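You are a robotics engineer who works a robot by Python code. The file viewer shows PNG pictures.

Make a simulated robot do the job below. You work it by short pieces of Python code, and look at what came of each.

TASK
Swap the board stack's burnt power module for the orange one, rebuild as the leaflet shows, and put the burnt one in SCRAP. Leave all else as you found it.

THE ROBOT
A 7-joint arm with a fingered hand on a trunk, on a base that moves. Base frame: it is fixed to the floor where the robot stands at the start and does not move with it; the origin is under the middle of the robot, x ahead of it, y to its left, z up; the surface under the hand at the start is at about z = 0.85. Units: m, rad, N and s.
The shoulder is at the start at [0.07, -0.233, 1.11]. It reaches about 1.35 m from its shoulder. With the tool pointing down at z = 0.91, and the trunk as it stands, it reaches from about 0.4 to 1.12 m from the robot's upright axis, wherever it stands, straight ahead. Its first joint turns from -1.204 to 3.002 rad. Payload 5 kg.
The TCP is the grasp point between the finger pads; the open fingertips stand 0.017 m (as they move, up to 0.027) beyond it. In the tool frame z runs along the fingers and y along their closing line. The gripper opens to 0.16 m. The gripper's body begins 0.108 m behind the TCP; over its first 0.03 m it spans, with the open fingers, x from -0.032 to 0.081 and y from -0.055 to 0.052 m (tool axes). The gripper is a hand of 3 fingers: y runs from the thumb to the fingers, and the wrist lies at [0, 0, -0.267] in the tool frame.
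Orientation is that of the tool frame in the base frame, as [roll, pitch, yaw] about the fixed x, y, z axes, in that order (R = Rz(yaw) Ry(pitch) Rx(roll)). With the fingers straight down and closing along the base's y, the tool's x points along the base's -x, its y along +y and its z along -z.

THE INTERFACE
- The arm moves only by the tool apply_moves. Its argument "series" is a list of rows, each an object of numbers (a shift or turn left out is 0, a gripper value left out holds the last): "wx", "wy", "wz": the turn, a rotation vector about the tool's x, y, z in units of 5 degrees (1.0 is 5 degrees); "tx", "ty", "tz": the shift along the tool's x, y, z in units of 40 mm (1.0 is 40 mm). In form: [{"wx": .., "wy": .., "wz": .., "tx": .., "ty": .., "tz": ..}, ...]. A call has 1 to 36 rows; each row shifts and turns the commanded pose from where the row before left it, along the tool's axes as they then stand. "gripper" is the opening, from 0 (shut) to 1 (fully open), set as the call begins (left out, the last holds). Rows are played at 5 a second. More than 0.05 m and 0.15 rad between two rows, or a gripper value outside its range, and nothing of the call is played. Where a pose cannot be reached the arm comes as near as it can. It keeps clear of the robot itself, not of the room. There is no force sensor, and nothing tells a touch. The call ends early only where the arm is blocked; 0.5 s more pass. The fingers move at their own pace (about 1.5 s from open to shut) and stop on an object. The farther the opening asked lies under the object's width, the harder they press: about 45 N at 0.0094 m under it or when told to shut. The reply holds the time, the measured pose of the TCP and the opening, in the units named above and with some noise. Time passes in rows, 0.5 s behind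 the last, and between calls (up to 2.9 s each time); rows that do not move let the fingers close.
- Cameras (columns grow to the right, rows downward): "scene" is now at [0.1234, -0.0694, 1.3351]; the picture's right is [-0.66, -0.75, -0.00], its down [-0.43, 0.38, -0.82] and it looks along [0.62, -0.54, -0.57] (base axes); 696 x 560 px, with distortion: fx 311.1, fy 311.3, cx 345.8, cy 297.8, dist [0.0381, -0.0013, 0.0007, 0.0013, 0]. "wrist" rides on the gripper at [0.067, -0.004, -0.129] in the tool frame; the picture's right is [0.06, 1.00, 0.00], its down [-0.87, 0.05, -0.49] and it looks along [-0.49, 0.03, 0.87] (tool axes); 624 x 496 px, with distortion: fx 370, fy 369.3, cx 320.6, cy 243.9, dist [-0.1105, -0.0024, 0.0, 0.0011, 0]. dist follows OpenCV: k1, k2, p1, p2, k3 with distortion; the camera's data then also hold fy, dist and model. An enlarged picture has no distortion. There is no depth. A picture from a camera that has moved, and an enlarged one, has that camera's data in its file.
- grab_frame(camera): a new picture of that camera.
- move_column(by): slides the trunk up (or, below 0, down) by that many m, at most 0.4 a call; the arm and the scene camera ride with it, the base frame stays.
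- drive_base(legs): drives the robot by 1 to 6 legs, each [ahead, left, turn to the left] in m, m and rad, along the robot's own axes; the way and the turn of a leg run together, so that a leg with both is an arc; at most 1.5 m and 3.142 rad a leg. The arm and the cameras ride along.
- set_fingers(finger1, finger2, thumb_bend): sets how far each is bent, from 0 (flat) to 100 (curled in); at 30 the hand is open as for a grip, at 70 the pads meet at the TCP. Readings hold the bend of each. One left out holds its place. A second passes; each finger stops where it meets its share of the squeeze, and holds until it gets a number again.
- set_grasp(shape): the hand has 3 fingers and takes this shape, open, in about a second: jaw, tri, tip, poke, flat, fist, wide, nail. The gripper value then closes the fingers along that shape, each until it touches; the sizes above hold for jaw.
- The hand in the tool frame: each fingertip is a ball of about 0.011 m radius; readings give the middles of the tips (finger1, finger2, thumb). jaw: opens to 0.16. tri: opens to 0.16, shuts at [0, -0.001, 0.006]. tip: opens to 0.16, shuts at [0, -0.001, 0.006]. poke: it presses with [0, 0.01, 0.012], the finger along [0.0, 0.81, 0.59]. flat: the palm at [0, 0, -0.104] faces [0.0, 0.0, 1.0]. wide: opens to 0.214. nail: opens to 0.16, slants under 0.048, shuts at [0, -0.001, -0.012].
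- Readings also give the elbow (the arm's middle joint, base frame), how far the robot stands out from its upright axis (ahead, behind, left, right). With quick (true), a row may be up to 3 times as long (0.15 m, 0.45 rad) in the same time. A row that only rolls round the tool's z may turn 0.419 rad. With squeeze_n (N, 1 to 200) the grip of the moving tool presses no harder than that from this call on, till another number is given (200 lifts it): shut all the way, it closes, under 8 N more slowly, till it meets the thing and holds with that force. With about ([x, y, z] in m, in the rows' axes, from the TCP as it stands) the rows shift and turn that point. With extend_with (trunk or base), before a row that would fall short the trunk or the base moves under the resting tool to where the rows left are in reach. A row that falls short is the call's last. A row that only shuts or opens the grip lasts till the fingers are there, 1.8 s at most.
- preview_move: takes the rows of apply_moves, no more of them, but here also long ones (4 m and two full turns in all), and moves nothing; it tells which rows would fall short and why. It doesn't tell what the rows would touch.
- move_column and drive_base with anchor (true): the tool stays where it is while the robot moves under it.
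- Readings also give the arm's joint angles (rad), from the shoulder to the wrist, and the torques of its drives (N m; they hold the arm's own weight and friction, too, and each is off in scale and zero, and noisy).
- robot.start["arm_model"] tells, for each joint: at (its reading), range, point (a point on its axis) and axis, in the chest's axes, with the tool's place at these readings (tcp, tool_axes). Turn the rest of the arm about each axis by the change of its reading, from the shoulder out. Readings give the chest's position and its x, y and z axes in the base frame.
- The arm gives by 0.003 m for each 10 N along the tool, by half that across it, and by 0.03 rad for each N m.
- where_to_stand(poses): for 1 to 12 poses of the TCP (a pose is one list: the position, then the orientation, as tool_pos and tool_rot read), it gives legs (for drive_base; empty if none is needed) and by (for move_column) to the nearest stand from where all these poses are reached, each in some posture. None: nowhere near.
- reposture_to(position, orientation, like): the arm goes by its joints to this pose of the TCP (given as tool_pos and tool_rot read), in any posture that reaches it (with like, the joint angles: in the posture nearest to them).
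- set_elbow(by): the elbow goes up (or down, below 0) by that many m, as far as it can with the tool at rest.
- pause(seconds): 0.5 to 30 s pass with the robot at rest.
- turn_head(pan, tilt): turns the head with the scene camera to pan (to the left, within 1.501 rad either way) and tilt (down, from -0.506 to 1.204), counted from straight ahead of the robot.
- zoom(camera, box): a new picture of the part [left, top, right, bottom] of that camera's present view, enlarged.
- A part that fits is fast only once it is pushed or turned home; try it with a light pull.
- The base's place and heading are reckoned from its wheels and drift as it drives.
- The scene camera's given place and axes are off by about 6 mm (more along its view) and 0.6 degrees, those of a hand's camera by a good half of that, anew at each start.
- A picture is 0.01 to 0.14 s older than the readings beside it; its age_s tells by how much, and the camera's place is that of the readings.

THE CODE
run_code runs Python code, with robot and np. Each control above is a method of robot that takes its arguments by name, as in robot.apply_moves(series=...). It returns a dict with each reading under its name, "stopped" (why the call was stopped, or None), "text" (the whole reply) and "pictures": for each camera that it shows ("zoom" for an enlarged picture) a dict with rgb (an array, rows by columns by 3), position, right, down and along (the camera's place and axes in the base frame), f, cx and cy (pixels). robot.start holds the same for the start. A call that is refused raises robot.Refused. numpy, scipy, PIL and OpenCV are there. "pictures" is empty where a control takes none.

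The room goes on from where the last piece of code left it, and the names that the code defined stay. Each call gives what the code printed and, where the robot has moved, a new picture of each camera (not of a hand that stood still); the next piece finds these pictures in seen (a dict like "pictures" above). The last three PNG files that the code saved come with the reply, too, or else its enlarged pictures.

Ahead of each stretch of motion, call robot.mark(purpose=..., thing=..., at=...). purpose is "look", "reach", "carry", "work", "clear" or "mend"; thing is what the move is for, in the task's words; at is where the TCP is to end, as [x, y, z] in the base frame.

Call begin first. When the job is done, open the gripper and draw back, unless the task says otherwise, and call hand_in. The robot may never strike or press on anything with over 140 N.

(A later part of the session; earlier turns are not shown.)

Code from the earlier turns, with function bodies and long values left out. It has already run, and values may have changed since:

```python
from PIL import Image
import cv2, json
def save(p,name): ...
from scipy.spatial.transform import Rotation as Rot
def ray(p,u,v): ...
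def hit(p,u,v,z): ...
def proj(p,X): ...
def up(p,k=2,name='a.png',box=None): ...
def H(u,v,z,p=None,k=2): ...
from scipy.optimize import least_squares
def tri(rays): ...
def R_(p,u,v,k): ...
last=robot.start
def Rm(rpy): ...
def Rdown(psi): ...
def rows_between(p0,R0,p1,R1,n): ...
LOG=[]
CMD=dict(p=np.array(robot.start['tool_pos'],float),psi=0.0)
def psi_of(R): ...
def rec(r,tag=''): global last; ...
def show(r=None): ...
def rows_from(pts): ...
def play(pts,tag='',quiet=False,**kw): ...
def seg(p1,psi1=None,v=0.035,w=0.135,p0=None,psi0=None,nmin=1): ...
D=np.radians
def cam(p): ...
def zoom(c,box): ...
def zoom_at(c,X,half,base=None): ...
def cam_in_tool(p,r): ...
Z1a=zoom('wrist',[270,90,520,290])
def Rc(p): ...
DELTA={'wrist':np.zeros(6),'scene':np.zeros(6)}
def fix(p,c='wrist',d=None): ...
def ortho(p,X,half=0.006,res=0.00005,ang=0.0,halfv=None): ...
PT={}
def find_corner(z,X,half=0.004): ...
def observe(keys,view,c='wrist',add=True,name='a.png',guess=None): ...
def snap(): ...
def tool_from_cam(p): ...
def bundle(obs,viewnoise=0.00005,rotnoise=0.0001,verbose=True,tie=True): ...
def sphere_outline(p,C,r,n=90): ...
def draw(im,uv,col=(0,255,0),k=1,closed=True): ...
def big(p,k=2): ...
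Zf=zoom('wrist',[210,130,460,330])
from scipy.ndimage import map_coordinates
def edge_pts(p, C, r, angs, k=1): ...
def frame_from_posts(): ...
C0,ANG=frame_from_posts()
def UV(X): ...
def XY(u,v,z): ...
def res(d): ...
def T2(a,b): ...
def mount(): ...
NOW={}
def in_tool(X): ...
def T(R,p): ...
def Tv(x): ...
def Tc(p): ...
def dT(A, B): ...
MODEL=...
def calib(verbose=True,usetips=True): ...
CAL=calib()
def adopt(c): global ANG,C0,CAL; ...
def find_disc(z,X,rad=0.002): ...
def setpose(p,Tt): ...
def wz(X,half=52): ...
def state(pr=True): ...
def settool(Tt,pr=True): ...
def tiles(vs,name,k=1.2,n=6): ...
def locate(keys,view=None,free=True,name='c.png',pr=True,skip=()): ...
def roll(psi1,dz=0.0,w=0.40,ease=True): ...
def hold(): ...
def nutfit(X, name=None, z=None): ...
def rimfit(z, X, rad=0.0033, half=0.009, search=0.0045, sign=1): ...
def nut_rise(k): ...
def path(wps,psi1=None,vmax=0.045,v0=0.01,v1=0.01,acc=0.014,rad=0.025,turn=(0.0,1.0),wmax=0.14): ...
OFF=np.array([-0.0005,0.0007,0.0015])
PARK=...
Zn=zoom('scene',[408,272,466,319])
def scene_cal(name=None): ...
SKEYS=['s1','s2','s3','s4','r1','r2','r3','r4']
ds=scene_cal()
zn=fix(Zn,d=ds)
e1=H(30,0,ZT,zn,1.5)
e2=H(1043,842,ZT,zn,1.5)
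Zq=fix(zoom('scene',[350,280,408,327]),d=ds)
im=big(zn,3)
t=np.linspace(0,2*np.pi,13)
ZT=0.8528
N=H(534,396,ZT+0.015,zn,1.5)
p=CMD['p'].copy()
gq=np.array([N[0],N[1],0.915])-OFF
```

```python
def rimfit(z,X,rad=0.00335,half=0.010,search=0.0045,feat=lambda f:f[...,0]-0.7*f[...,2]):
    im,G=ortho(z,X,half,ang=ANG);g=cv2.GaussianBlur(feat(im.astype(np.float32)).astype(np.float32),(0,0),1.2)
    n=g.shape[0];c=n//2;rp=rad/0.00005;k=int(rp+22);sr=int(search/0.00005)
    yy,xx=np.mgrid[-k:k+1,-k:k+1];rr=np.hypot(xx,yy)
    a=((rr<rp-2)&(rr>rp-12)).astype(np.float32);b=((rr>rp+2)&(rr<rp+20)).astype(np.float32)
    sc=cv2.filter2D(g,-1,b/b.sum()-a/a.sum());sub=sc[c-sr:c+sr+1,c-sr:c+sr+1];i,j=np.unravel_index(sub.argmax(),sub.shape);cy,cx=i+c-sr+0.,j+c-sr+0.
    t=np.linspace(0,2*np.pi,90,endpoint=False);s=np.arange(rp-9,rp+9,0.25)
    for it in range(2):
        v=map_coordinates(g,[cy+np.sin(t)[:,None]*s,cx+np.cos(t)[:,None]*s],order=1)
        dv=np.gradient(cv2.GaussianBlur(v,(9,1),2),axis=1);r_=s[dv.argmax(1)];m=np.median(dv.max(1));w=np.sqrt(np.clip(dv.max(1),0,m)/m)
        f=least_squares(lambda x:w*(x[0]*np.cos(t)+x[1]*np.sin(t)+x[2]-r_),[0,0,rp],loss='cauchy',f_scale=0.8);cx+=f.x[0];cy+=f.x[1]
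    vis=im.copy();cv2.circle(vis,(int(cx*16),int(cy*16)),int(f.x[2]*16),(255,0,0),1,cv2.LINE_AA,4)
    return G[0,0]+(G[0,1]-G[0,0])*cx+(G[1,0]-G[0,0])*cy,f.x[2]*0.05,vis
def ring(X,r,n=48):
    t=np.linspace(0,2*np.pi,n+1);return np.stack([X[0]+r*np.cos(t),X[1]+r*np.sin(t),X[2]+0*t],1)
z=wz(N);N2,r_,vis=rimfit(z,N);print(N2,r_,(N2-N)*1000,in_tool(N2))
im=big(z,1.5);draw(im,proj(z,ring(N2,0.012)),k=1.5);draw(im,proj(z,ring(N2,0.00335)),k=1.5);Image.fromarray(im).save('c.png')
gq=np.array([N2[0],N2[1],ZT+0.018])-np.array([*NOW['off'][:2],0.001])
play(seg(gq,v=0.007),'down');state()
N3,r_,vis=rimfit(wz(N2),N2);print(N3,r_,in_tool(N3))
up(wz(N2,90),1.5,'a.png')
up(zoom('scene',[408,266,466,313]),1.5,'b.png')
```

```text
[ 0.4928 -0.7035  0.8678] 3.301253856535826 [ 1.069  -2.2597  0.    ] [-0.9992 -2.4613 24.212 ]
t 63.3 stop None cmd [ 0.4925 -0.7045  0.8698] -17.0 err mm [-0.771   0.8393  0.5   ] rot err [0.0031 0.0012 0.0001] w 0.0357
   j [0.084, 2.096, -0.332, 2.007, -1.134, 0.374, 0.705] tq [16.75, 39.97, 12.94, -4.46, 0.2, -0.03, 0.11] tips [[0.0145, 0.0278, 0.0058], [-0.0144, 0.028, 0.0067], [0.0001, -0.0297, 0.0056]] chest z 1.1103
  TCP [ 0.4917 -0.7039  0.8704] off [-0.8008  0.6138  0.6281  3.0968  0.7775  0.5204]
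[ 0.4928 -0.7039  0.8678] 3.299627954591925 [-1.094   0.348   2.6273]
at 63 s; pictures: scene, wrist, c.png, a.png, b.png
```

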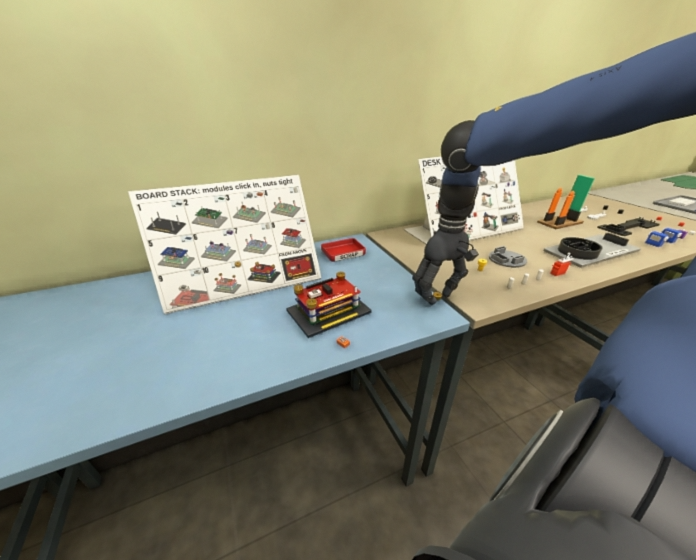

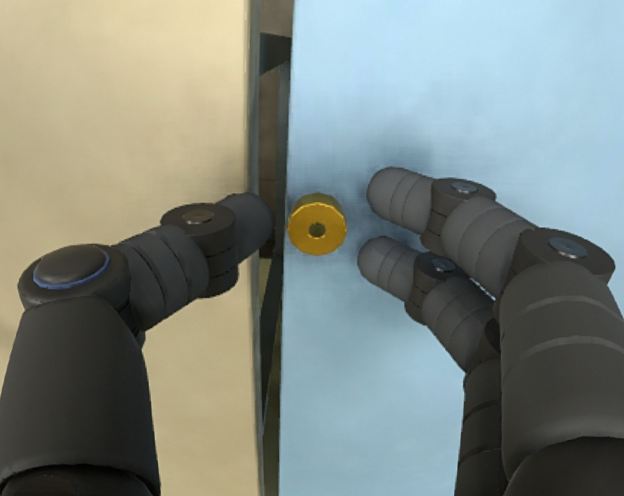

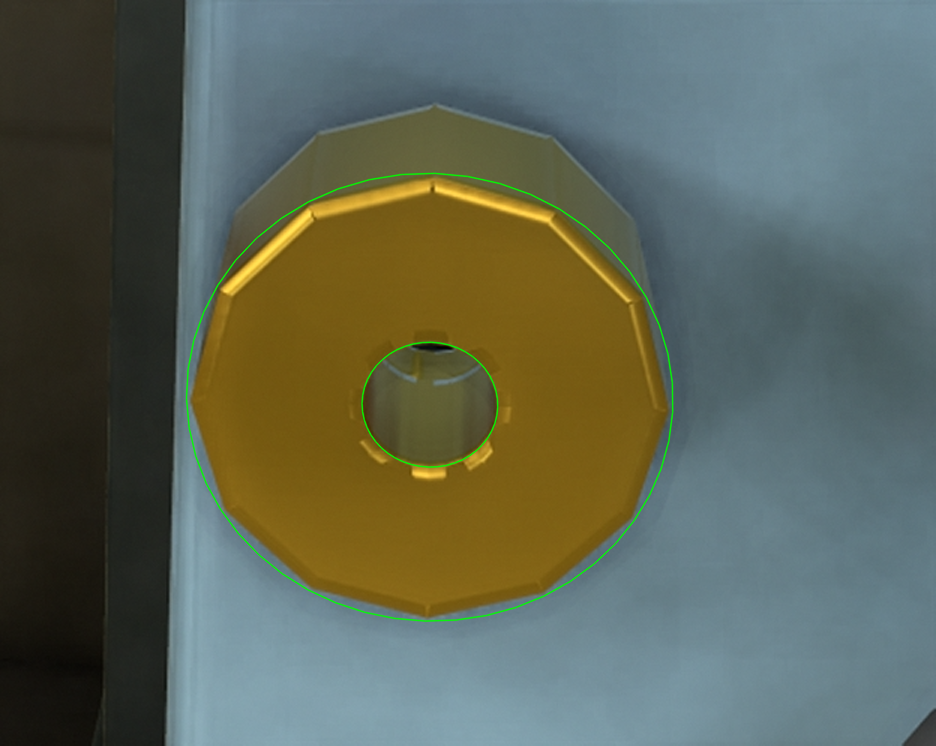

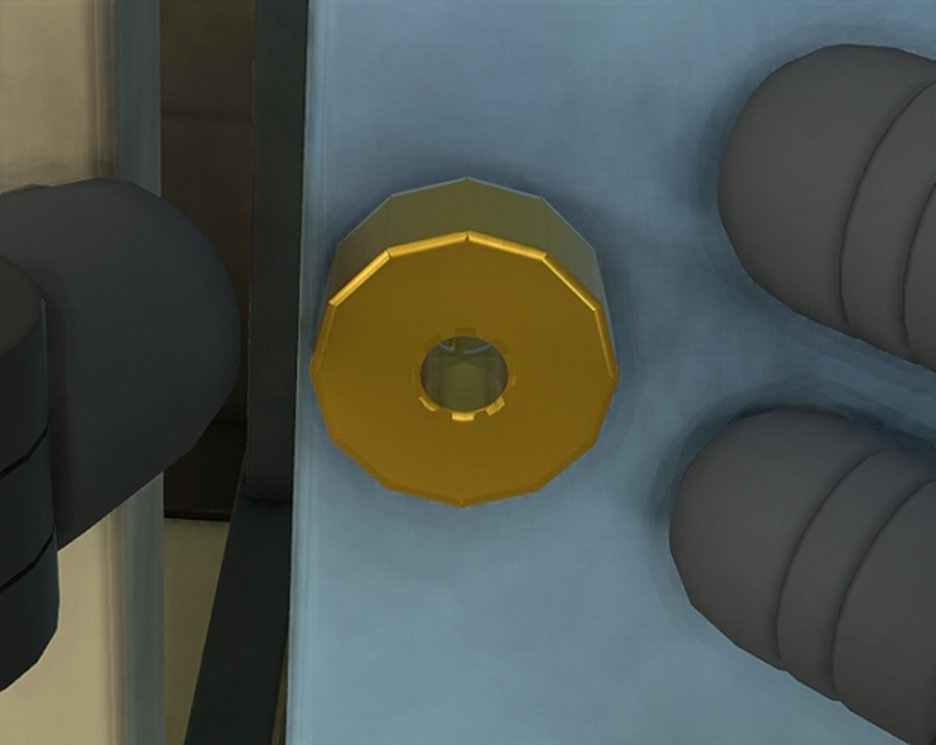

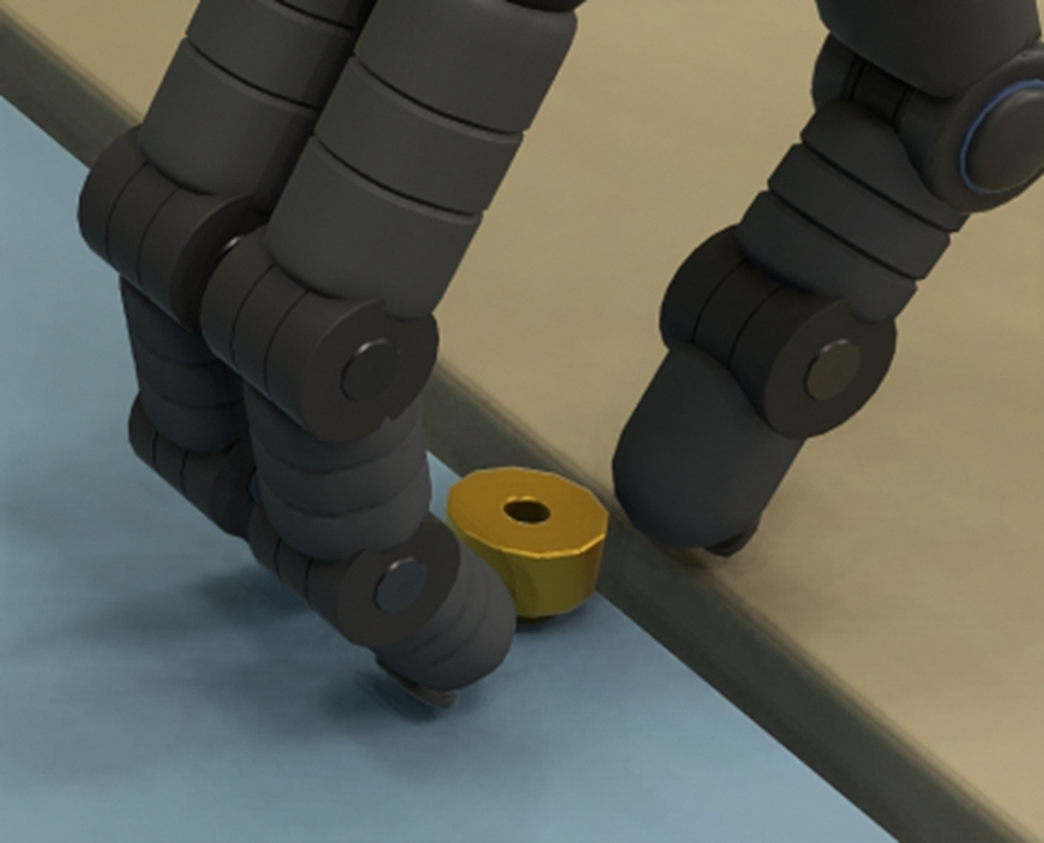

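```python
def polyfit12(z,X,R0=0.0119,name=None,mask=None):
    im,G=ortho(z,X,0.017,0.00005,ANG);f=cv2.GaussianBlur(im.astype(np.float32),(0,0),1.2);g=f[...,0]+f[...,1]-2*f[...,2]
    c=g.shape[0]//2;cx=cy=float(c);rp=R0/0.00005
    h=(np.array(X)-z['position'])[:2];a0=np.arctan2(h[1],h[0])-ANG   # away from the camera, in ortho axes
    t=a0+np.radians(np.arange(-95,96,1.5));s=np.arange(rp-35,rp+25,0.25)
    v=map_coordinates(g,[cy-np.sin(t)[:,None]*s,cx+np.cos(t)[:,None]*s],order=1)
    inner=np.median(v[:,:20],1);outer=np.median(v[:,-20:],1);pts=[]
    for i in range(len(t)):
        if inner[i]-outer[i]<60: continue
        k=np.nonzero(v[i]>outer[i]+0.4*(inner[i]-outer[i]))[0].max();pts.append((s[k]*np.cos(t[i]),s[k]*np.sin(t[i])))
    pts=np.array(pts)
    def res(x):
        d=pts-x[:2];a=np.arctan2(d[:,1],d[:,0]);return np.hypot(*d.T)*np.cos((a-x[3])%(np.pi/6)-np.pi/12)-x[2]*np.cos(np.pi/12)
    b=min((least_squares(res,[0,0,rp,a],loss='cauchy',f_scale=0.7) for a in np.radians([0,10,20])),key=lambda s:s.cost);x=b.x
    vis=im.copy();aa=x[3]+np.arange(12)*np.pi/6;draw(vis,np.stack([c+x[0]+x[2]*np.cos(aa),c-x[1]-x[2]*np.sin(aa)],1))
    P=G[0,0]+(G[0,1]-G[0,0])*(c+x[0])+(G[1,0]-G[0,0])*(c-x[1])
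    return P,x[2]*0.05,np.degrees(x[3])%30,vis,np.mean(np.abs(b.fun)<1.2)
z3=setpose(Zf,CAL['Ts'][3]);Pn=rimfit(z3,PT['pFR'])[0];a=polyfit12(z3,Pn);print(a[:3],a[4],Pn,z3['position'][2]-Pn[2])
z=wz(N3);b=polyfit12(z,N3);print(b[:3],b[4],N3,z['position'][2]-N3[2])
tiles([a[3],b[3]],'a.png',1)
```

```text
(array([ 0.5965, -0.5035,  0.927 ]), np.float64(11.901840444122564), np.float64(0.25069017229434204)) 0.9765625 [ 0.5966 -0.5035  0.927 ] 0.15473912383153487
(array([ 0.4928, -0.7039,  0.8678]), np.float64(11.822023331759988), np.float64(24.152501628176054)) 1.0 [ 0.4928 -0.7039  0.8678] 0.1283266881644899
at 63 s; pictures: a.png
```

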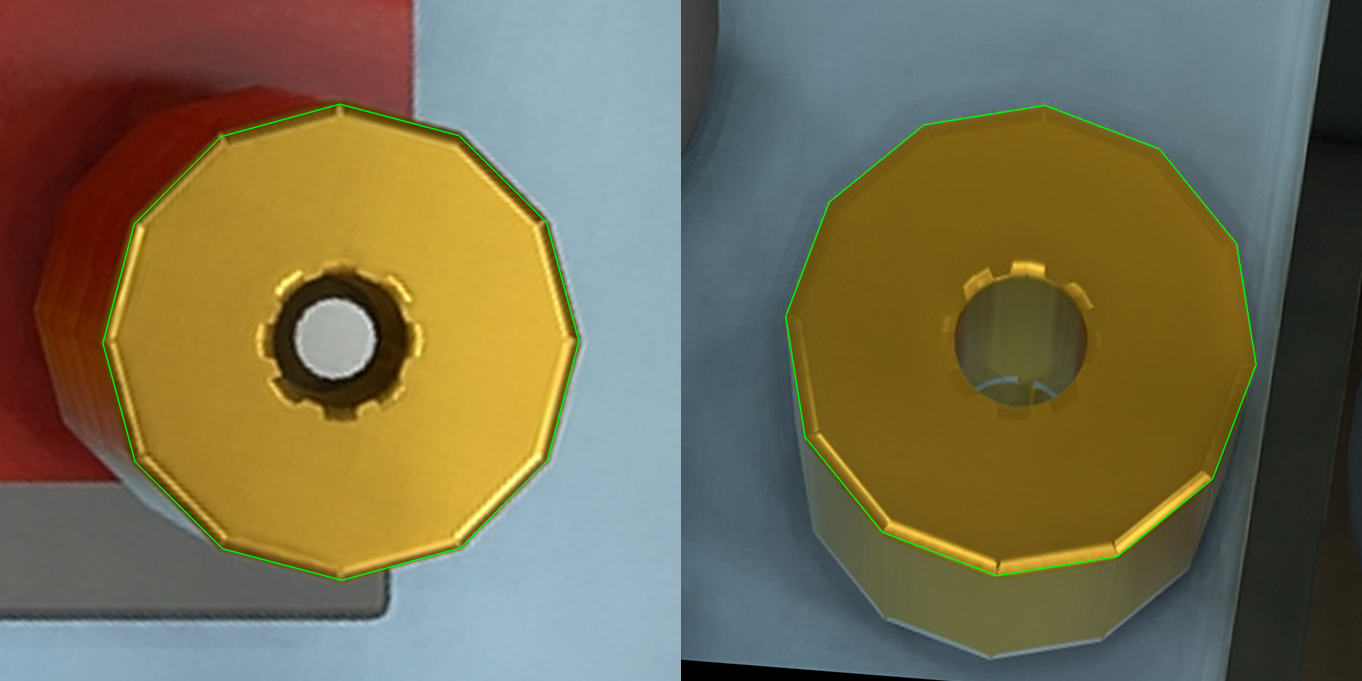

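```python
def nut_in_tool(guess=(0,0,3.0),name=None):
    X=NOW['p']+NOW['R']@(np.array(guess)/1000);z=wz(X);P,r_,_=rimfit(z,X);a=polyfit12(z,P);o=z['position']
    Q=o+(a[0]-o)*11.86/a[1];Qb=o+(P-o)*11.86/a[1]
    print('  nut top in tool',in_tool(Q),'bore',in_tool(Qb),'R',round(a[1],2),'ang',round(a[2],1),'inl',round(a[4],2),'world',Qb)
    return Qb,a[3]
e=NOW['R']@np.array([-0.0013,0,0.001])
play([(CMD['p']+e,CMD['psi'])]+[(CMD['p']+e,CMD['psi'])],'set',quiet=True)
play(hold(),'close',gripper=0.0,squeeze_n=5);state();v=[nut_in_tool()[1]]
up(zoom('scene',[408,266,466,313]),1.5,'b.png')
tiles(v,'a.png',1)
```

```text
t 65.5 stop None cmd [ 0.4937 -0.7049  0.8688] -17.0 err mm [0.2864 1.4156 0.3021] rot err [0.0031 0.0012 0.0001] w 0.0136
   j [0.08, 2.094, -0.326, 2.004, -1.134, 0.374, 0.705] tq [16.53, 38.84, 13.7, -5.76, 0.09, 0.01, 0.08] tips [[0.015, 0.0158, 0.0052], [-0.0151, 0.0173, 0.0065], [-0.0005, -0.0202, 0.0048]] chest z 1.1102
  TCP [ 0.4937 -0.7035  0.8691] off [-0.0441  1.4272  0.3066  2.8571  0.4277  0.797 ]
  nut top in tool [0.3657 2.496  2.4207] bore [0.3515 2.5163 2.4208] R 11.91 ang 25.1 inl 0.72 world [ 0.4941 -0.701   0.8667]
at 66 s; pictures: scene, wrist, b.png, a.png
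```

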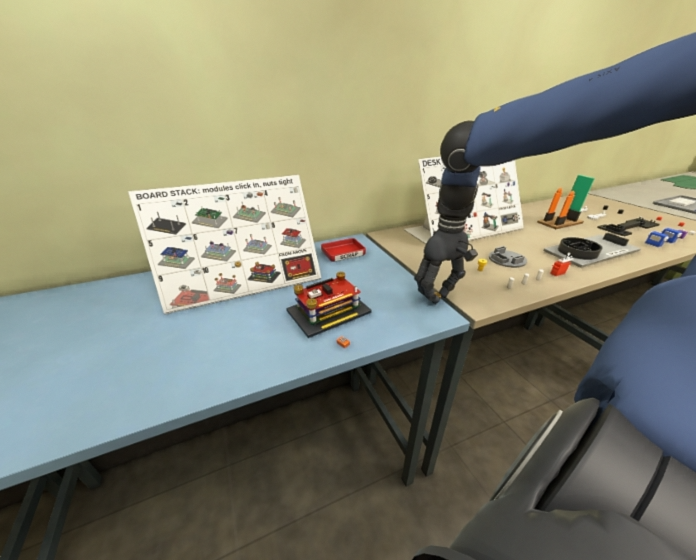

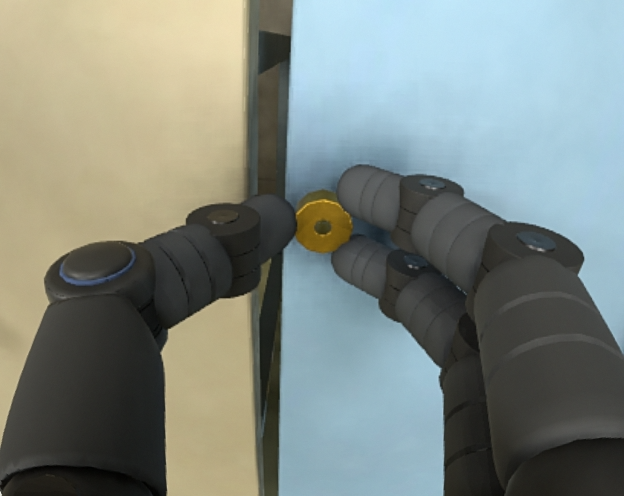

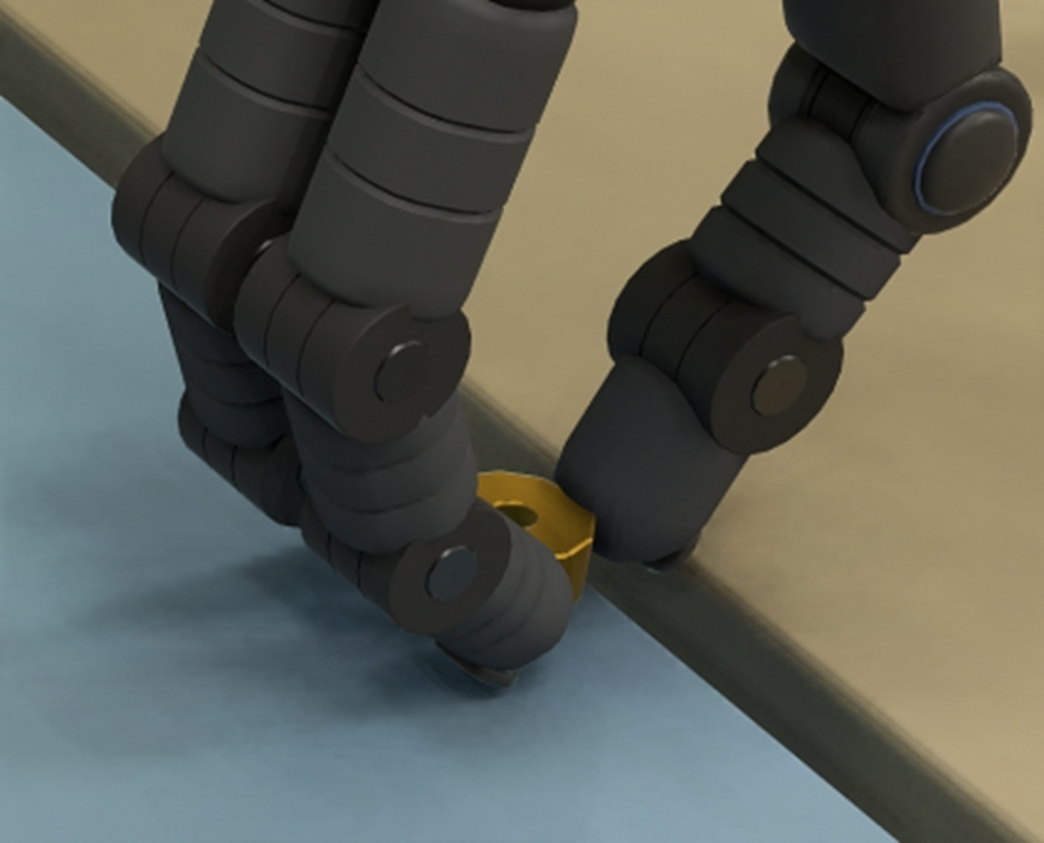

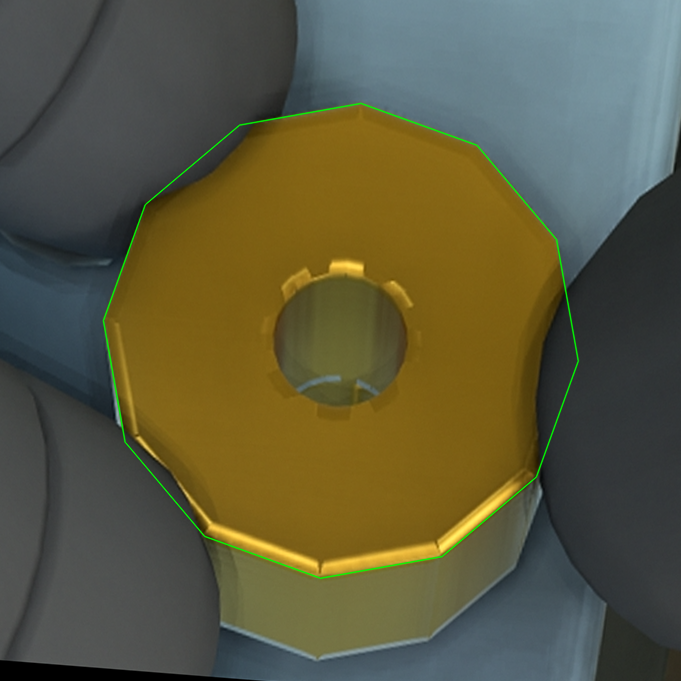

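```python
g=XY(*PARK['nFR'],ZT+0.018);p=CMD['p'].copy();gq=g-OFF
robot.mark(purpose='mend',thing='dropped nut',at=list(g))
mid=p+(gq-p)*0.3;mid[2]=p[2]+0.006
play(path([p+[0.001,0.003,0.006],mid],D(-35),v0=0.004,acc=0.006,rad=0.003,turn=(0.15,1)),'carry');state();v=[nut_in_tool()[1]]
if last['grip_width']>0.008:
    play(path([np.array([gq[0],gq[1],mid[2]])],D(-80),acc=0.008),'carry');state();v.append(nut_in_tool()[1])
tiles(v,'a.png',1)
up(zoom('scene',[350,275,408,322]),1.5,'b.png')
```

```text
t 66.8 stop None cmd [ 0.5214 -0.6669  0.8748] -35.0 err mm [-1.9714  2.2849  2.3021] rot err [-0.0004  0.0039 -0.0027] w 0.0137
   j [-0.023, 2.082, -0.171, 2.023, -1.171, 0.372, 1.1] tq [18.78, 38.49, 13.92, -4.2, 0.16, 0.08, 0.05] tips [[0.015, 0.0158, 0.0052], [-0.0149, 0.0166, 0.006], [-0.0005, -0.0202, 0.0048]] chest z 1.1105
  TCP [ 0.5188 -0.6654  0.8772] off [-2.6121  1.517   2.3595 -0.194   4.7669 -1.9795]
  nut top in tool [0.6484 2.5946 2.0019] bore [0.6162 2.6963 2.0015] R 11.95 ang 9.0 inl 0.67 world [ 0.5198 -0.6628  0.8752]
t 68.6 stop None cmd [ 0.5859 -0.5781  0.8748] -80.0 err mm [-1.406  -0.2534  3.7021] rot err [0.003  0.0001 0.0037] w 0.0137
   j [-0.307, 2.11, 0.162, 2.033, -1.168, 0.37, 2.063] tq [25.27, 32.27, 14.18, -5.93, 0.04, 0.03, -0.07] tips [[0.015, 0.0158, 0.0052], [-0.0149, 0.0166, 0.006], [-0.0005, -0.0202, 0.0048]] chest z 1.1086
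  TCP [ 0.5842 -0.5783  0.8782] off [-1.6743 -0.1466  3.3792  2.7047  0.7772  2.2337]
  nut top in tool [0.3375 2.6121 2.4596] bore [0.3192 2.7045 2.4595] R 11.91 ang 24.5 inl 0.66 world [ 0.5868 -0.5775  0.8757]
at 69 s; pictures: scene, wrist, a.png, b.png
```

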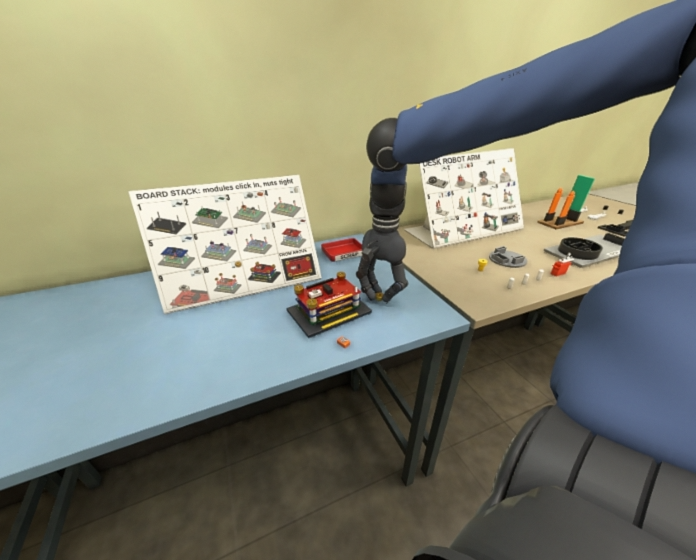

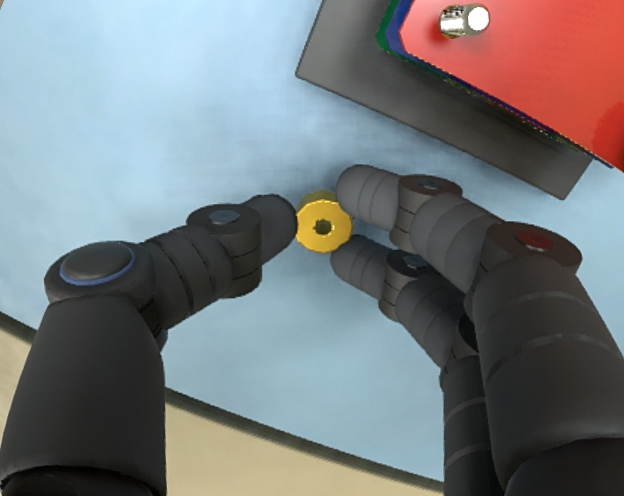

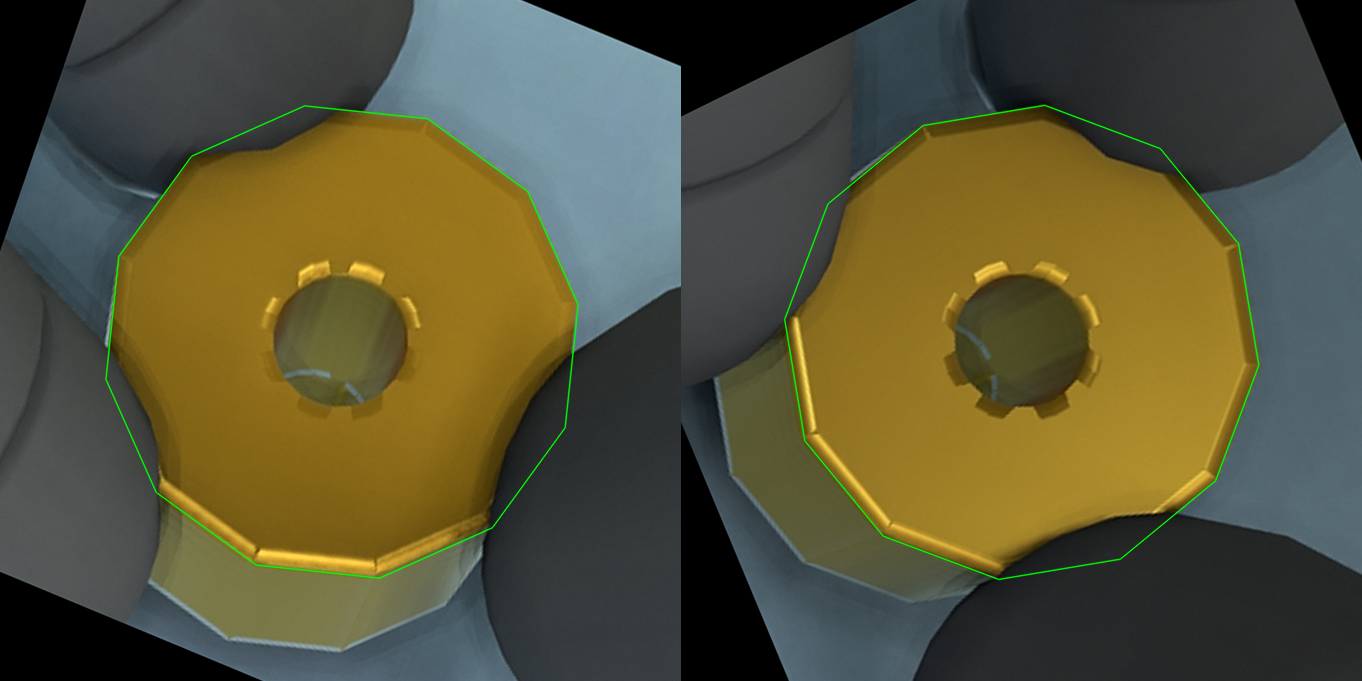

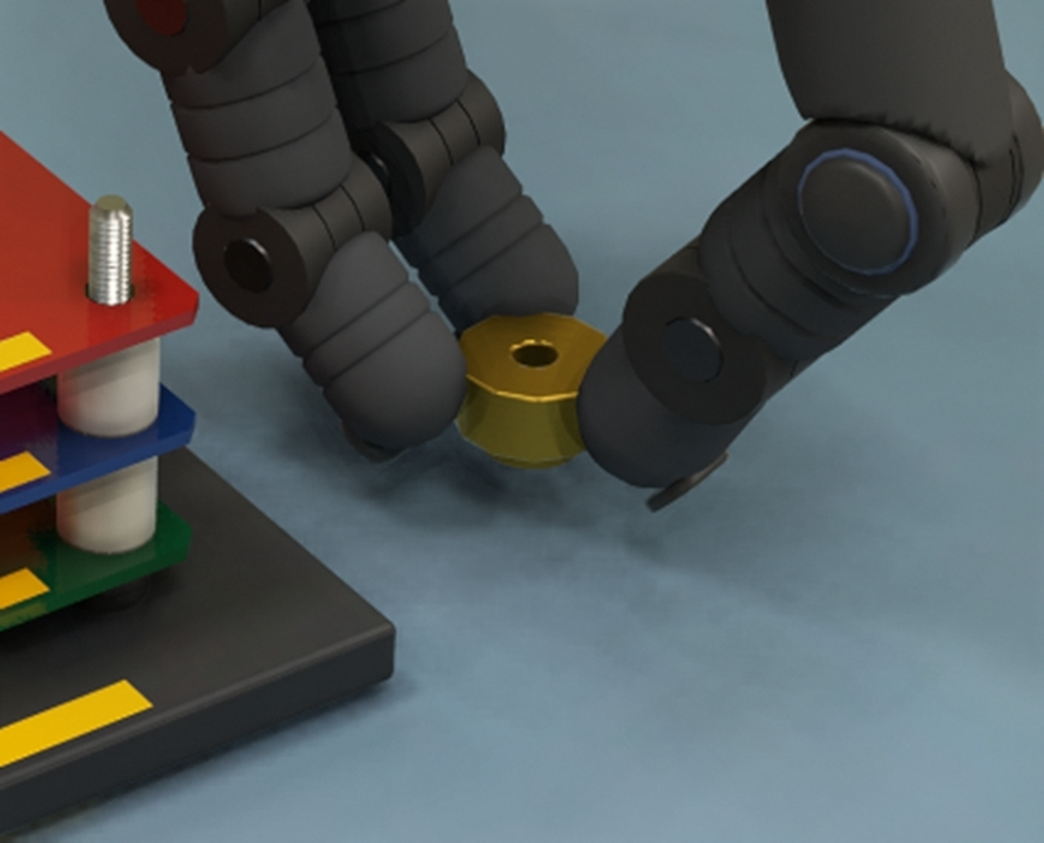

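```python
p=CMD['p'].copy()
play(seg([p[0],p[1],0.8690],v=0.003),'setdown');state()
robot.mark(purpose='clear',thing='front right nut',at=list(g))
play(hold()+seg([p[0],p[1],0.8655],v=0.002),'open',gripper=0.2);state();Q,im=nut_in_tool((0,2,0));tiles([im],'a.png',1)
up(zoom('scene',[350,275,408,322]),1.5,'b.png')
```

```text
t 69.2 stop None cmd [ 0.5859 -0.5781  0.869 ] -80.0 err mm [-0.106   0.1466  2.6   ] rot err [0.0027 0.0021 0.0037] w 0.0137
   j [-0.319, 2.108, 0.164, 2.032, -1.159, 0.361, 2.063] tq [25.93, 31.82, 15.23, -4.36, 0.27, -0.16, 0.02] tips [[0.015, 0.0158, 0.0052], [-0.0149, 0.0166, 0.006], [-0.0005, -0.0202, 0.0048]] chest z 1.1086
  TCP [ 0.5854 -0.5781  0.8713] off [-0.5539  0.0893  2.2617  3.3809  2.4451  3.9192]
t 70.8 stop None cmd [ 0.5859 -0.5781  0.8655] -80.0 err mm [-0.306   0.7466  3.9   ] rot err [ 0.0031 -0.0001  0.0037] w 0.0311
   j [-0.321, 2.105, 0.164, 2.033, -1.155, 0.356, 2.065] tq [22.15, 31.52, 12.95, -3.46, 0.11, 0.09, 0.15] tips [[0.015, 0.0265, 0.0047], [-0.0156, 0.0255, 0.0063], [-0.0001, -0.0274, 0.0047]] chest z 1.1087
  TCP [ 0.5858 -0.578   0.8695] off [-0.0839  0.1181  4.0179  3.8489 -0.1807  3.4558]
  nut top in tool [0.0224 2.4992 2.0873] bore [0.0167 2.4888 2.0873] R 11.67 ang 29.8 inl 1.0 world [ 0.5883 -0.5776  0.8674]
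at 71 s; pictures: scene, wrist, a.png, b.png
```

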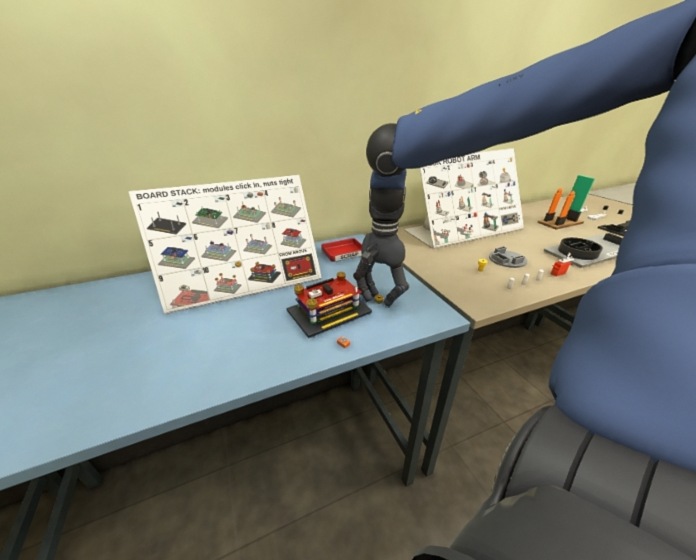

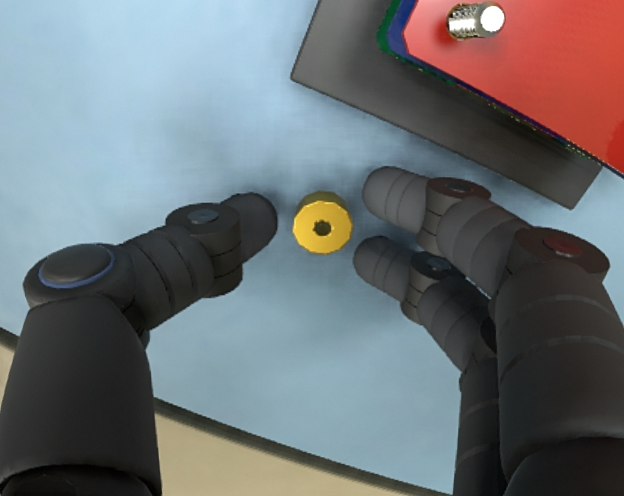

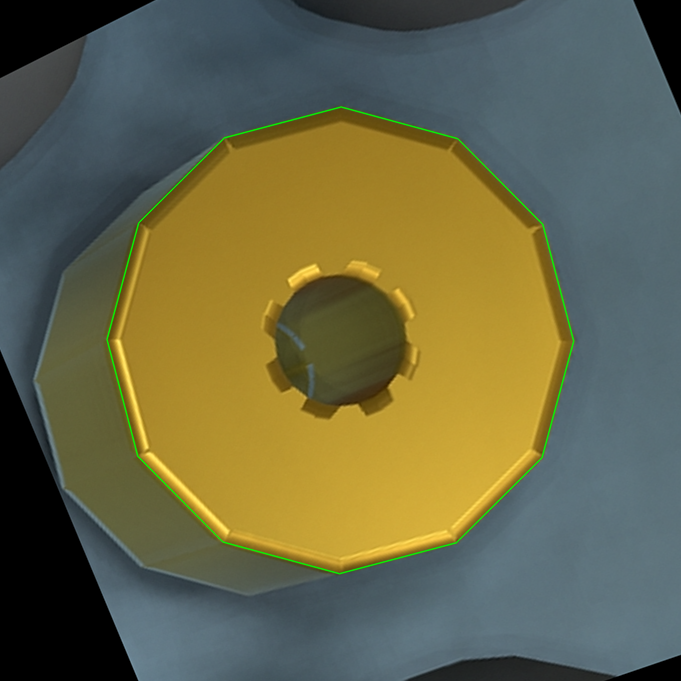

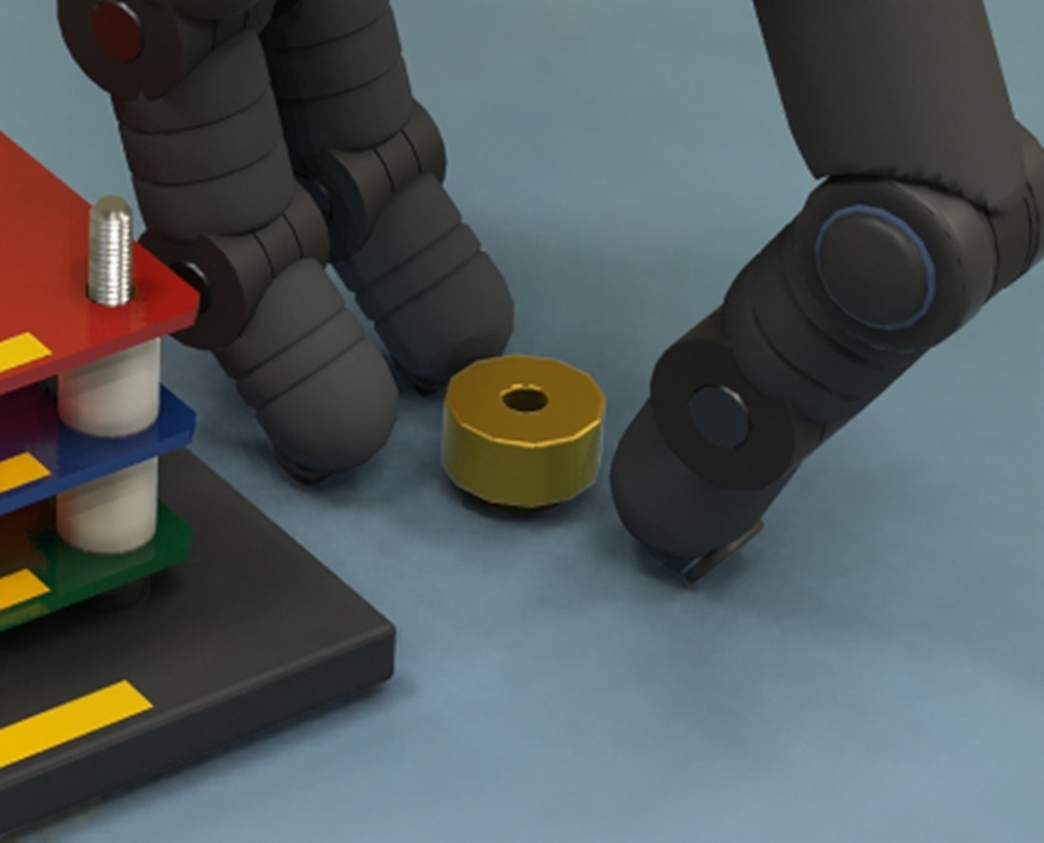

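```python
PARKED={'nFR':Q.copy()}
ds=scene_cal();zs=fix(zoom('scene',[350,275,408,322]),d=ds);w=setpose(NOW['w'],NOW['T'])
for n,a,b in [('tDIP',(719,414),(203,216)),('tPIP',(876,265),(76,266)),('fDIP',(190,290),(458,185)),('fPIP',(118,28),(565,247))]:
    X,e=tri([R_(zs,*a,1.5),ray(w,*b)]);print(n,in_tool(X),e[0]*1000)
def on_x(p,uv,x,k=1.5):
    o,d=R_(p,*uv,k);o=NOW['R'].T@(o-NOW['p']);d=NOW['R'].T@d;return (o+d*(x-o[0])/d[0])*1000
for x in (0.005,0.007):
    print('thumb nail tip',on_x(zs,(688,580),x),'root',on_x(zs,(760,524),x))
# map of the small gold squares on the red board
z1=setpose(Z1a,CAL['Ts'][1])
def find_blob(z,X):
    im,G=ortho(z,X,0.005,ang=ANG);g=cv2.GaussianBlur(im.astype(np.float32)[...,1]*0.5+im.astype(np.float32)[...,0]*BLOBW[0]-BLOBW[1]*im.astype(np.float32)[...,2],(0,0),1.5);c=g.shape[0]//2
    k=np.zeros((101,101),np.float32);k[8:93,8:93]=-1;k[18:83,18:83]=0;k[26:75,26:75]=1;k[k>0]/=(k>0).sum();k[k<0]/=(k<0).sum()
    sc=cv2.filter2D(g,-1,k)[c-55:c+56,c-55:c+56];i,j=np.unravel_index(sc.argmax(),sc.shape);i+=c-55;j+=c-55
    hi=np.median(g[i-15:i+16,j-15:j+16]);ringm=np.zeros(g.shape,bool);ringm[max(i-45,0):i+46,max(j-45,0):j+46]=1;ringm[i-37:i+38,j-37:j+38]=0;lo=np.median(g[ringm])
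    n,lab=cv2.connectedComponents((g>lo+0.6*(hi-lo)).astype(np.uint8));m=lab==lab[i,j]
    ys,xs=np.nonzero(m);side=np.sqrt(m.sum())*0.05;fill=m.sum()/((np.ptp(xs)+1)*(np.ptp(ys)+1))
    ok=hi-lo>8 and 2.6<side<3.35 and fill>0.8 and abs(np.ptp(xs)-np.ptp(ys))<8
    vis=im.copy();cs,_=cv2.findContours(m.astype(np.uint8),cv2.RETR_EXTERNAL,cv2.CHAIN_APPROX_NONE);cv2.drawContours(vis,cs,-1,(0,255,0),1)
    return G[m].mean(0),(side,ok),cv2.resize(vis,(161,161),interpolation=cv2.INTER_AREA)
BLOBW=[0.0,0.25]
vs=[]
for i,uv in enumerate([(343,482),(503,489),(822,503),(323,746),(397,749),(545,755),(618,758),(838,767)]):
    X=H(*uv,PT['r1'][2]+0.0005,z1);P_,s,vis=find_blob(z1,X);print(i,UV(P_),s);vs.append(vis);PT['q%d'%i]=P_
tiles(vs,'a.png')
```

```text
scene [-2.9306 -1.6468  4.4034  2.8053 -4.5884  0.0196] 0.31847364794350597
tDIP [ 11.6988 -38.086  -16.7648] 0.22533755994092125
tPIP [ 13.4279 -60.9788 -52.0878] 0.03323451358250853
fDIP [ 25.9104  44.6285 -11.2315] 0.8178069172803555
fPIP [ 27.0622  57.836  -52.0844] 0.94652278459133
thumb nail tip [  5.     -32.0299  18.6544] root [  5.     -42.8489   3.7391]
thumb nail tip [  7.     -33.1609  16.9885] root [  7.     -43.9425   2.1249]
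0 [ 42.047  -20.9538 913.2973] (np.float64(2.7829840100151495), np.True_)
1 [ 18.0302 -20.9789 913.2973] (np.float64(2.752271788904577), np.True_)
2 [-30.009  -20.9684 913.2973] (np.float64(2.7793884219374596), np.True_)
3 [ 42.0409  24.0536 913.2973] (np.float64(2.8770644761631607), np.True_)
4 [ 30.0517  24.0815 913.2973] (np.float64(2.8818396901979124), np.True_)
5 [  6.0581  24.0812 913.2973] (np.float64(2.819574435974337), np.True_)
6 [ -5.9751  24.1165 913.2973] (np.float64(2.8017851452243803), np.True_)
7 [-42.0108  24.1346 913.2973] (np.float64(2.842094298224463), np.True_)
at 71 s; pictures: a.png
```

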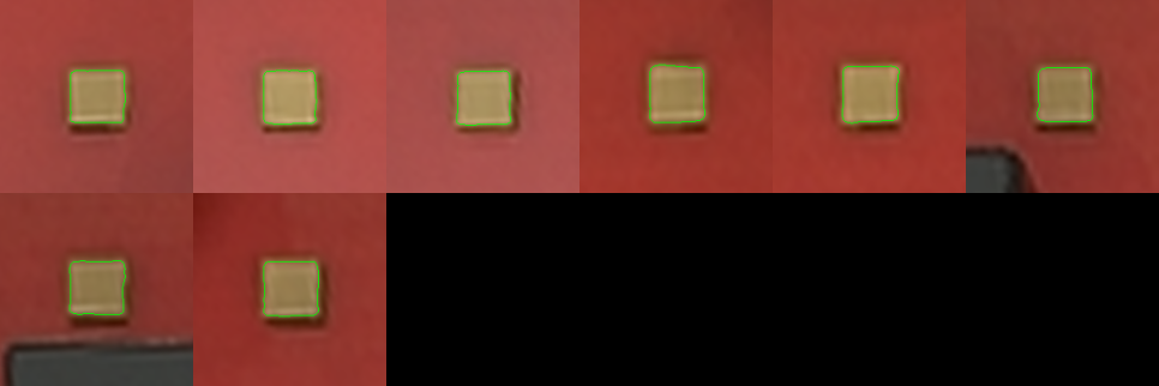

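```python
for i,(u,v) in enumerate([(42,-21),(18,-21),(-30,-21),(42,24),(30,24),(6,24),(-6,24),(-42,24)]): MODEL['q%d'%i]=(u,v,50.55)
for k in 'pr':
    for n in list(MODEL):
        if n[0]==k: MODEL[n]=(MODEL[n][0],MODEL[n][1],64.23 if k=='p' else 50.04)
for n in ['r1','r2','r3','r4']:
    MODEL['b'+n[1]]=(*MODEL[n][:2],30.04);MODEL['g'+n[1]]=(*MODEL[n][:2],10.04)
ZP=CAL['S'][2]
def set_stack(x,y,a):
    global C0,ANG
    ANG=a;C0=np.array([x,y,ZP+0.06423])
    for k,m in MODEL.items(): PT[k]=XY(m[0]/1000,m[1]/1000,ZP+m[2]/1000)
set_stack(*CAL['S'][:2],CAL['S'][3])
def corner2(z,X,sgn,ang=None):
    ang=ANG if ang is None else ang
    im,G=ortho(z,X,0.006,ang=ang);f=cv2.GaussianBlur(im.astype(np.float32),(0,0),1.3);g=f[...,1]-0.6*f[...,2];c=g.shape[0]//2
    sx,sy=sgn[0],-sgn[1]
    k=np.zeros((81,81),np.float32);yy,xx=np.mgrid[-40:41,-40:41];q=(xx*sx>0)&(yy*sy>0)
    A=cv2.filter2D(g,-1,q/q.sum());Bs=[cv2.filter2D(g,-1,(m/m.sum()).astype(np.float32)) for m in [(xx*sx<0)&(yy*sy>0)&(abs(xx)<16),(xx*sx>0)&(yy*sy<0)&(abs(yy)<16)]]
    sc=(2*A-Bs[0]-Bs[1])[c-70:c+71,c-70:c+71];i,j=np.unravel_index(sc.argmax(),sc.shape);y0,x0=i+c-70,j+c-70
    s=np.arange(-7,7.01,0.25);d=np.arange(10,42,2.)
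    v1=map_coordinates(g,[y0+sy*d[:,None]+0*s,x0+sx*s+0*d[:,None]],order=1);v2=map_coordinates(g,[y0+sy*s+0*d[:,None],x0+sx*d[:,None]+0*s],order=1)
    def ed(v):
        dv=np.gradient(cv2.GaussianBlur(v,(7,1),1.5),axis=1);e=s[dv.argmax(1)];con=v[:,-4:].mean(1)-v[:,:4].mean(1)
        return np.median(e),np.percentile(np.abs(e-np.median(e)),85),np.percentile(con,10)
    a,b=ed(v1),ed(v2);x=x0+sx*a[0];y=y0+sy*b[0]
    ok=max(a[1],b[1])<1.3 and min(a[2],b[2])>18
    vis=im.copy();cv2.drawMarker(vis,(int(round(x)),int(round(y))),(0,0,255),cv2.MARKER_CROSS,15,1)
    return G[0,0]+(G[0,1]-G[0,0])*x+(G[1,0]-G[0,0])*y,(0,ok),cv2.resize(vis,(161,161),interpolation=cv2.INTER_AREA)
def disc2(z,X,rad=0.002):
    im,G=ortho(z,X,0.0065,ang=ANG);g=cv2.GaussianBlur(im.astype(np.float32)[...,2],(0,0),1.2)
    n=g.shape[0];c=n//2;rp=rad/0.00005
    gy,gx=np.gradient(g);yy,xx=np.mgrid[-46:47,-46:47];rr=np.hypot(xx,yy)+1e-6;w=np.exp(-(rr-rp)**2/4)
    mag=np.hypot(gx,gy);nrm=1/(mag+2.0)
    sc=-(cv2.filter2D(gx*nrm,-1,(w*xx/rr).astype(np.float32))+cv2.filter2D(gy*nrm,-1,(w*yy/rr).astype(np.float32)))
    sub=sc[c-75:c+76,c-75:c+76];i,j=np.unravel_index(sub.argmax(),sub.shape);cy,cx=i+c-75.,j+c-75.
    t=np.linspace(0,2*np.pi,72,endpoint=False);s=np.arange(rp-6,rp+6,0.25)
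    for it in range(2):
        v=map_coordinates(g,[cy+np.sin(t)[:,None]*s,cx+np.cos(t)[:,None]*s],order=1)
        dv=-np.gradient(cv2.GaussianBlur(v,(9,1),2),axis=1);r_=s[dv.argmax(1)];m=max(np.median(dv.max(1)),1e-3);w=np.sqrt(np.clip(dv.max(1),0,m)/m)
        f=least_squares(lambda x:w*(x[0]*np.cos(t)+x[1]*np.sin(t)+x[2]-r_),[0,0,rp],loss='cauchy',f_scale=0.8);cx+=f.x[0];cy+=f.x[1]
    inl=np.mean((np.abs(f.fun)<1.2)&(dv.max(1)>0.3));ok=inl>0.62 and abs(f.x[2]*0.05-2)<0.12
    vis=im.copy();cv2.circle(vis,(int(cx*16),int(cy*16)),int(f.x[2]*16),(255,0,0),1,cv2.LINE_AA,4)
    return G[0,0]+(G[0,1]-G[0,0])*cx+(G[1,0]-G[0,0])*cy,(f.x[2]*0.05,ok),cv2.resize(vis,(161,161),interpolation=cv2.INTER_AREA)
SG={'1':(-1,1),'2':(1,1),'3':(1,-1),'4':(-1,-1)}
def detect(k,z,X,ang=None):
    if k[0]=='p': return disc2(z,X)
    if k[0] in 'qQ': return find_blob(z,X)
    return corner2(z,X,SG[k[1]],ang)
def gather(pts,ang=None):
    base=setpose(NOW['w'],NOW['T']);obs=[];vs=[]
    for k,X in pts.items():
        u,v=proj(base,X)[0];c=(X-base['position'])@Rc(base)
        if not(10<u<614 and 10<v<486) or c[2]<0.04 or np.hypot(*c[:2])/c[2]>1.25: continue
        try: z=wz(X);P,(s,ok),vis=detect(k,z,X,ang)
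        except Exception as e: continue
        if not ok: continue
        u,v=proj(z,P)[0];obs.append(dict(k=k,xy=np.array([(u-z['cx'])/z['f'],(v-z['cy'])/z['f']]),d=P-X))
        cv2.putText(vis,k,(2,14),0,0.5,(255,255,255),1);vs.append(vis)
    return obs,vs
KEYS=[k for k in MODEL if k[0] in 'psrq']
def locate(keys=None,name=None,pr=True):
    keys=keys or KEYS
    obs,vs=gather({k:PT[k] for k in keys});T0=NOW['T0']
    def mk(x): return T(Rot.from_rotvec(x[3:]).as_matrix()@T0[:3,:3],T0[:3,3]+x[:3])
    def res(x,obs):
        I=np.linalg.inv(mk(x)@CAL['X']);out=[]
        for o in obs:
            c=I@np.append(PT[o['k']],1);out+=list((c[:2]/c[2]-o['xy'])*c[2]/0.00008)
        return np.array(out+list(x[:3]/[0.0012,0.0012,0.0007])+list(x[3:]/[0.0013,0.0013,0.005]))
    good=list(obs)
    while True:
        s=least_squares(res,np.zeros(6),args=(good,),x_scale=0.001,loss='soft_l1',f_scale=1.5)
        e=np.linalg.norm(s.fun[:-6].reshape(-1,2),axis=1)*0.08
        if len(e)==0 or e.max()<0.3: break
        good.pop(int(e.argmax()))
    if pr: print('  feats',' '.join(o['k'] for o in good),'(%d dropped) max err %.2f'%(len(obs)-len(good),e.max() if len(e) else 0),'shift',s.x*1000)
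    settool(mk(s.x),pr);LOG[-1]['loc']=(NOW['T'].copy(),len(good))
    if name: tiles(vs,name,1.0,8)
    return len(good)
def yaw_room():
    a=last["joints allow a turn about the tool's z of"];return np.degrees(CMD['psi']-a[0]),np.degrees(CMD['psi']-a[1])
robot.mark(purpose='reach',thing='back right nut',at=[*PT['pBR'][:2],0.9405])
p=CMD['p'].copy();gq=np.array([*PT['pBR'][:2],0.950])-OFF
play(path([[p[0],p[1],0.958],[gq[0],gq[1],0.960],gq],D(-112),v0=0.008,v1=0.004,rad=[0.035,0.008],turn=(0.25,0.9)),'toBR')
state();locate(name='a.png');print(in_tool(PT['pBR']),yaw_room())
```

```text
t 72.9 stop None cmd [ 0.6665 -0.5146  0.9485] -112.0 err mm [-4.1581 -0.2858  5.6   ] rot err [ 0.0054  0.0027 -0.0038] w 0.0314
   j [-0.45, 2.267, 0.38, 1.913, -1.178, 0.515, 2.698] tq [30.9, 26.69, 13.93, -6.61, 0.3, 0.03, 0.05] tips [[0.015, 0.0265, 0.0047], [-0.0156, 0.0255, 0.0063], [-0.0001, -0.0274, 0.0047]] chest z 1.1087
  TCP [ 0.6627 -0.5152  0.9532] off [-3.7651 -0.5541  4.7292  5.1954  2.2905 -4.1158]
  feats pBR r1 r4 q0 q1 q3 q4 q5 q6 (0 dropped) max err 0.13 shift [ 0.785   0.5478 -0.695  -0.3665  0.1607 -1.1177]
  TCP [ 0.6635 -0.5146  0.9525] off [-2.9801 -0.0063  4.0341  4.8298  2.4475 -5.2343]
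[ 1.5039  2.1311 25.5435] (np.float64(-131.99622705006576), np.float64(218.02368999535418))
at 73 s; pictures: scene, wrist, a.png
```

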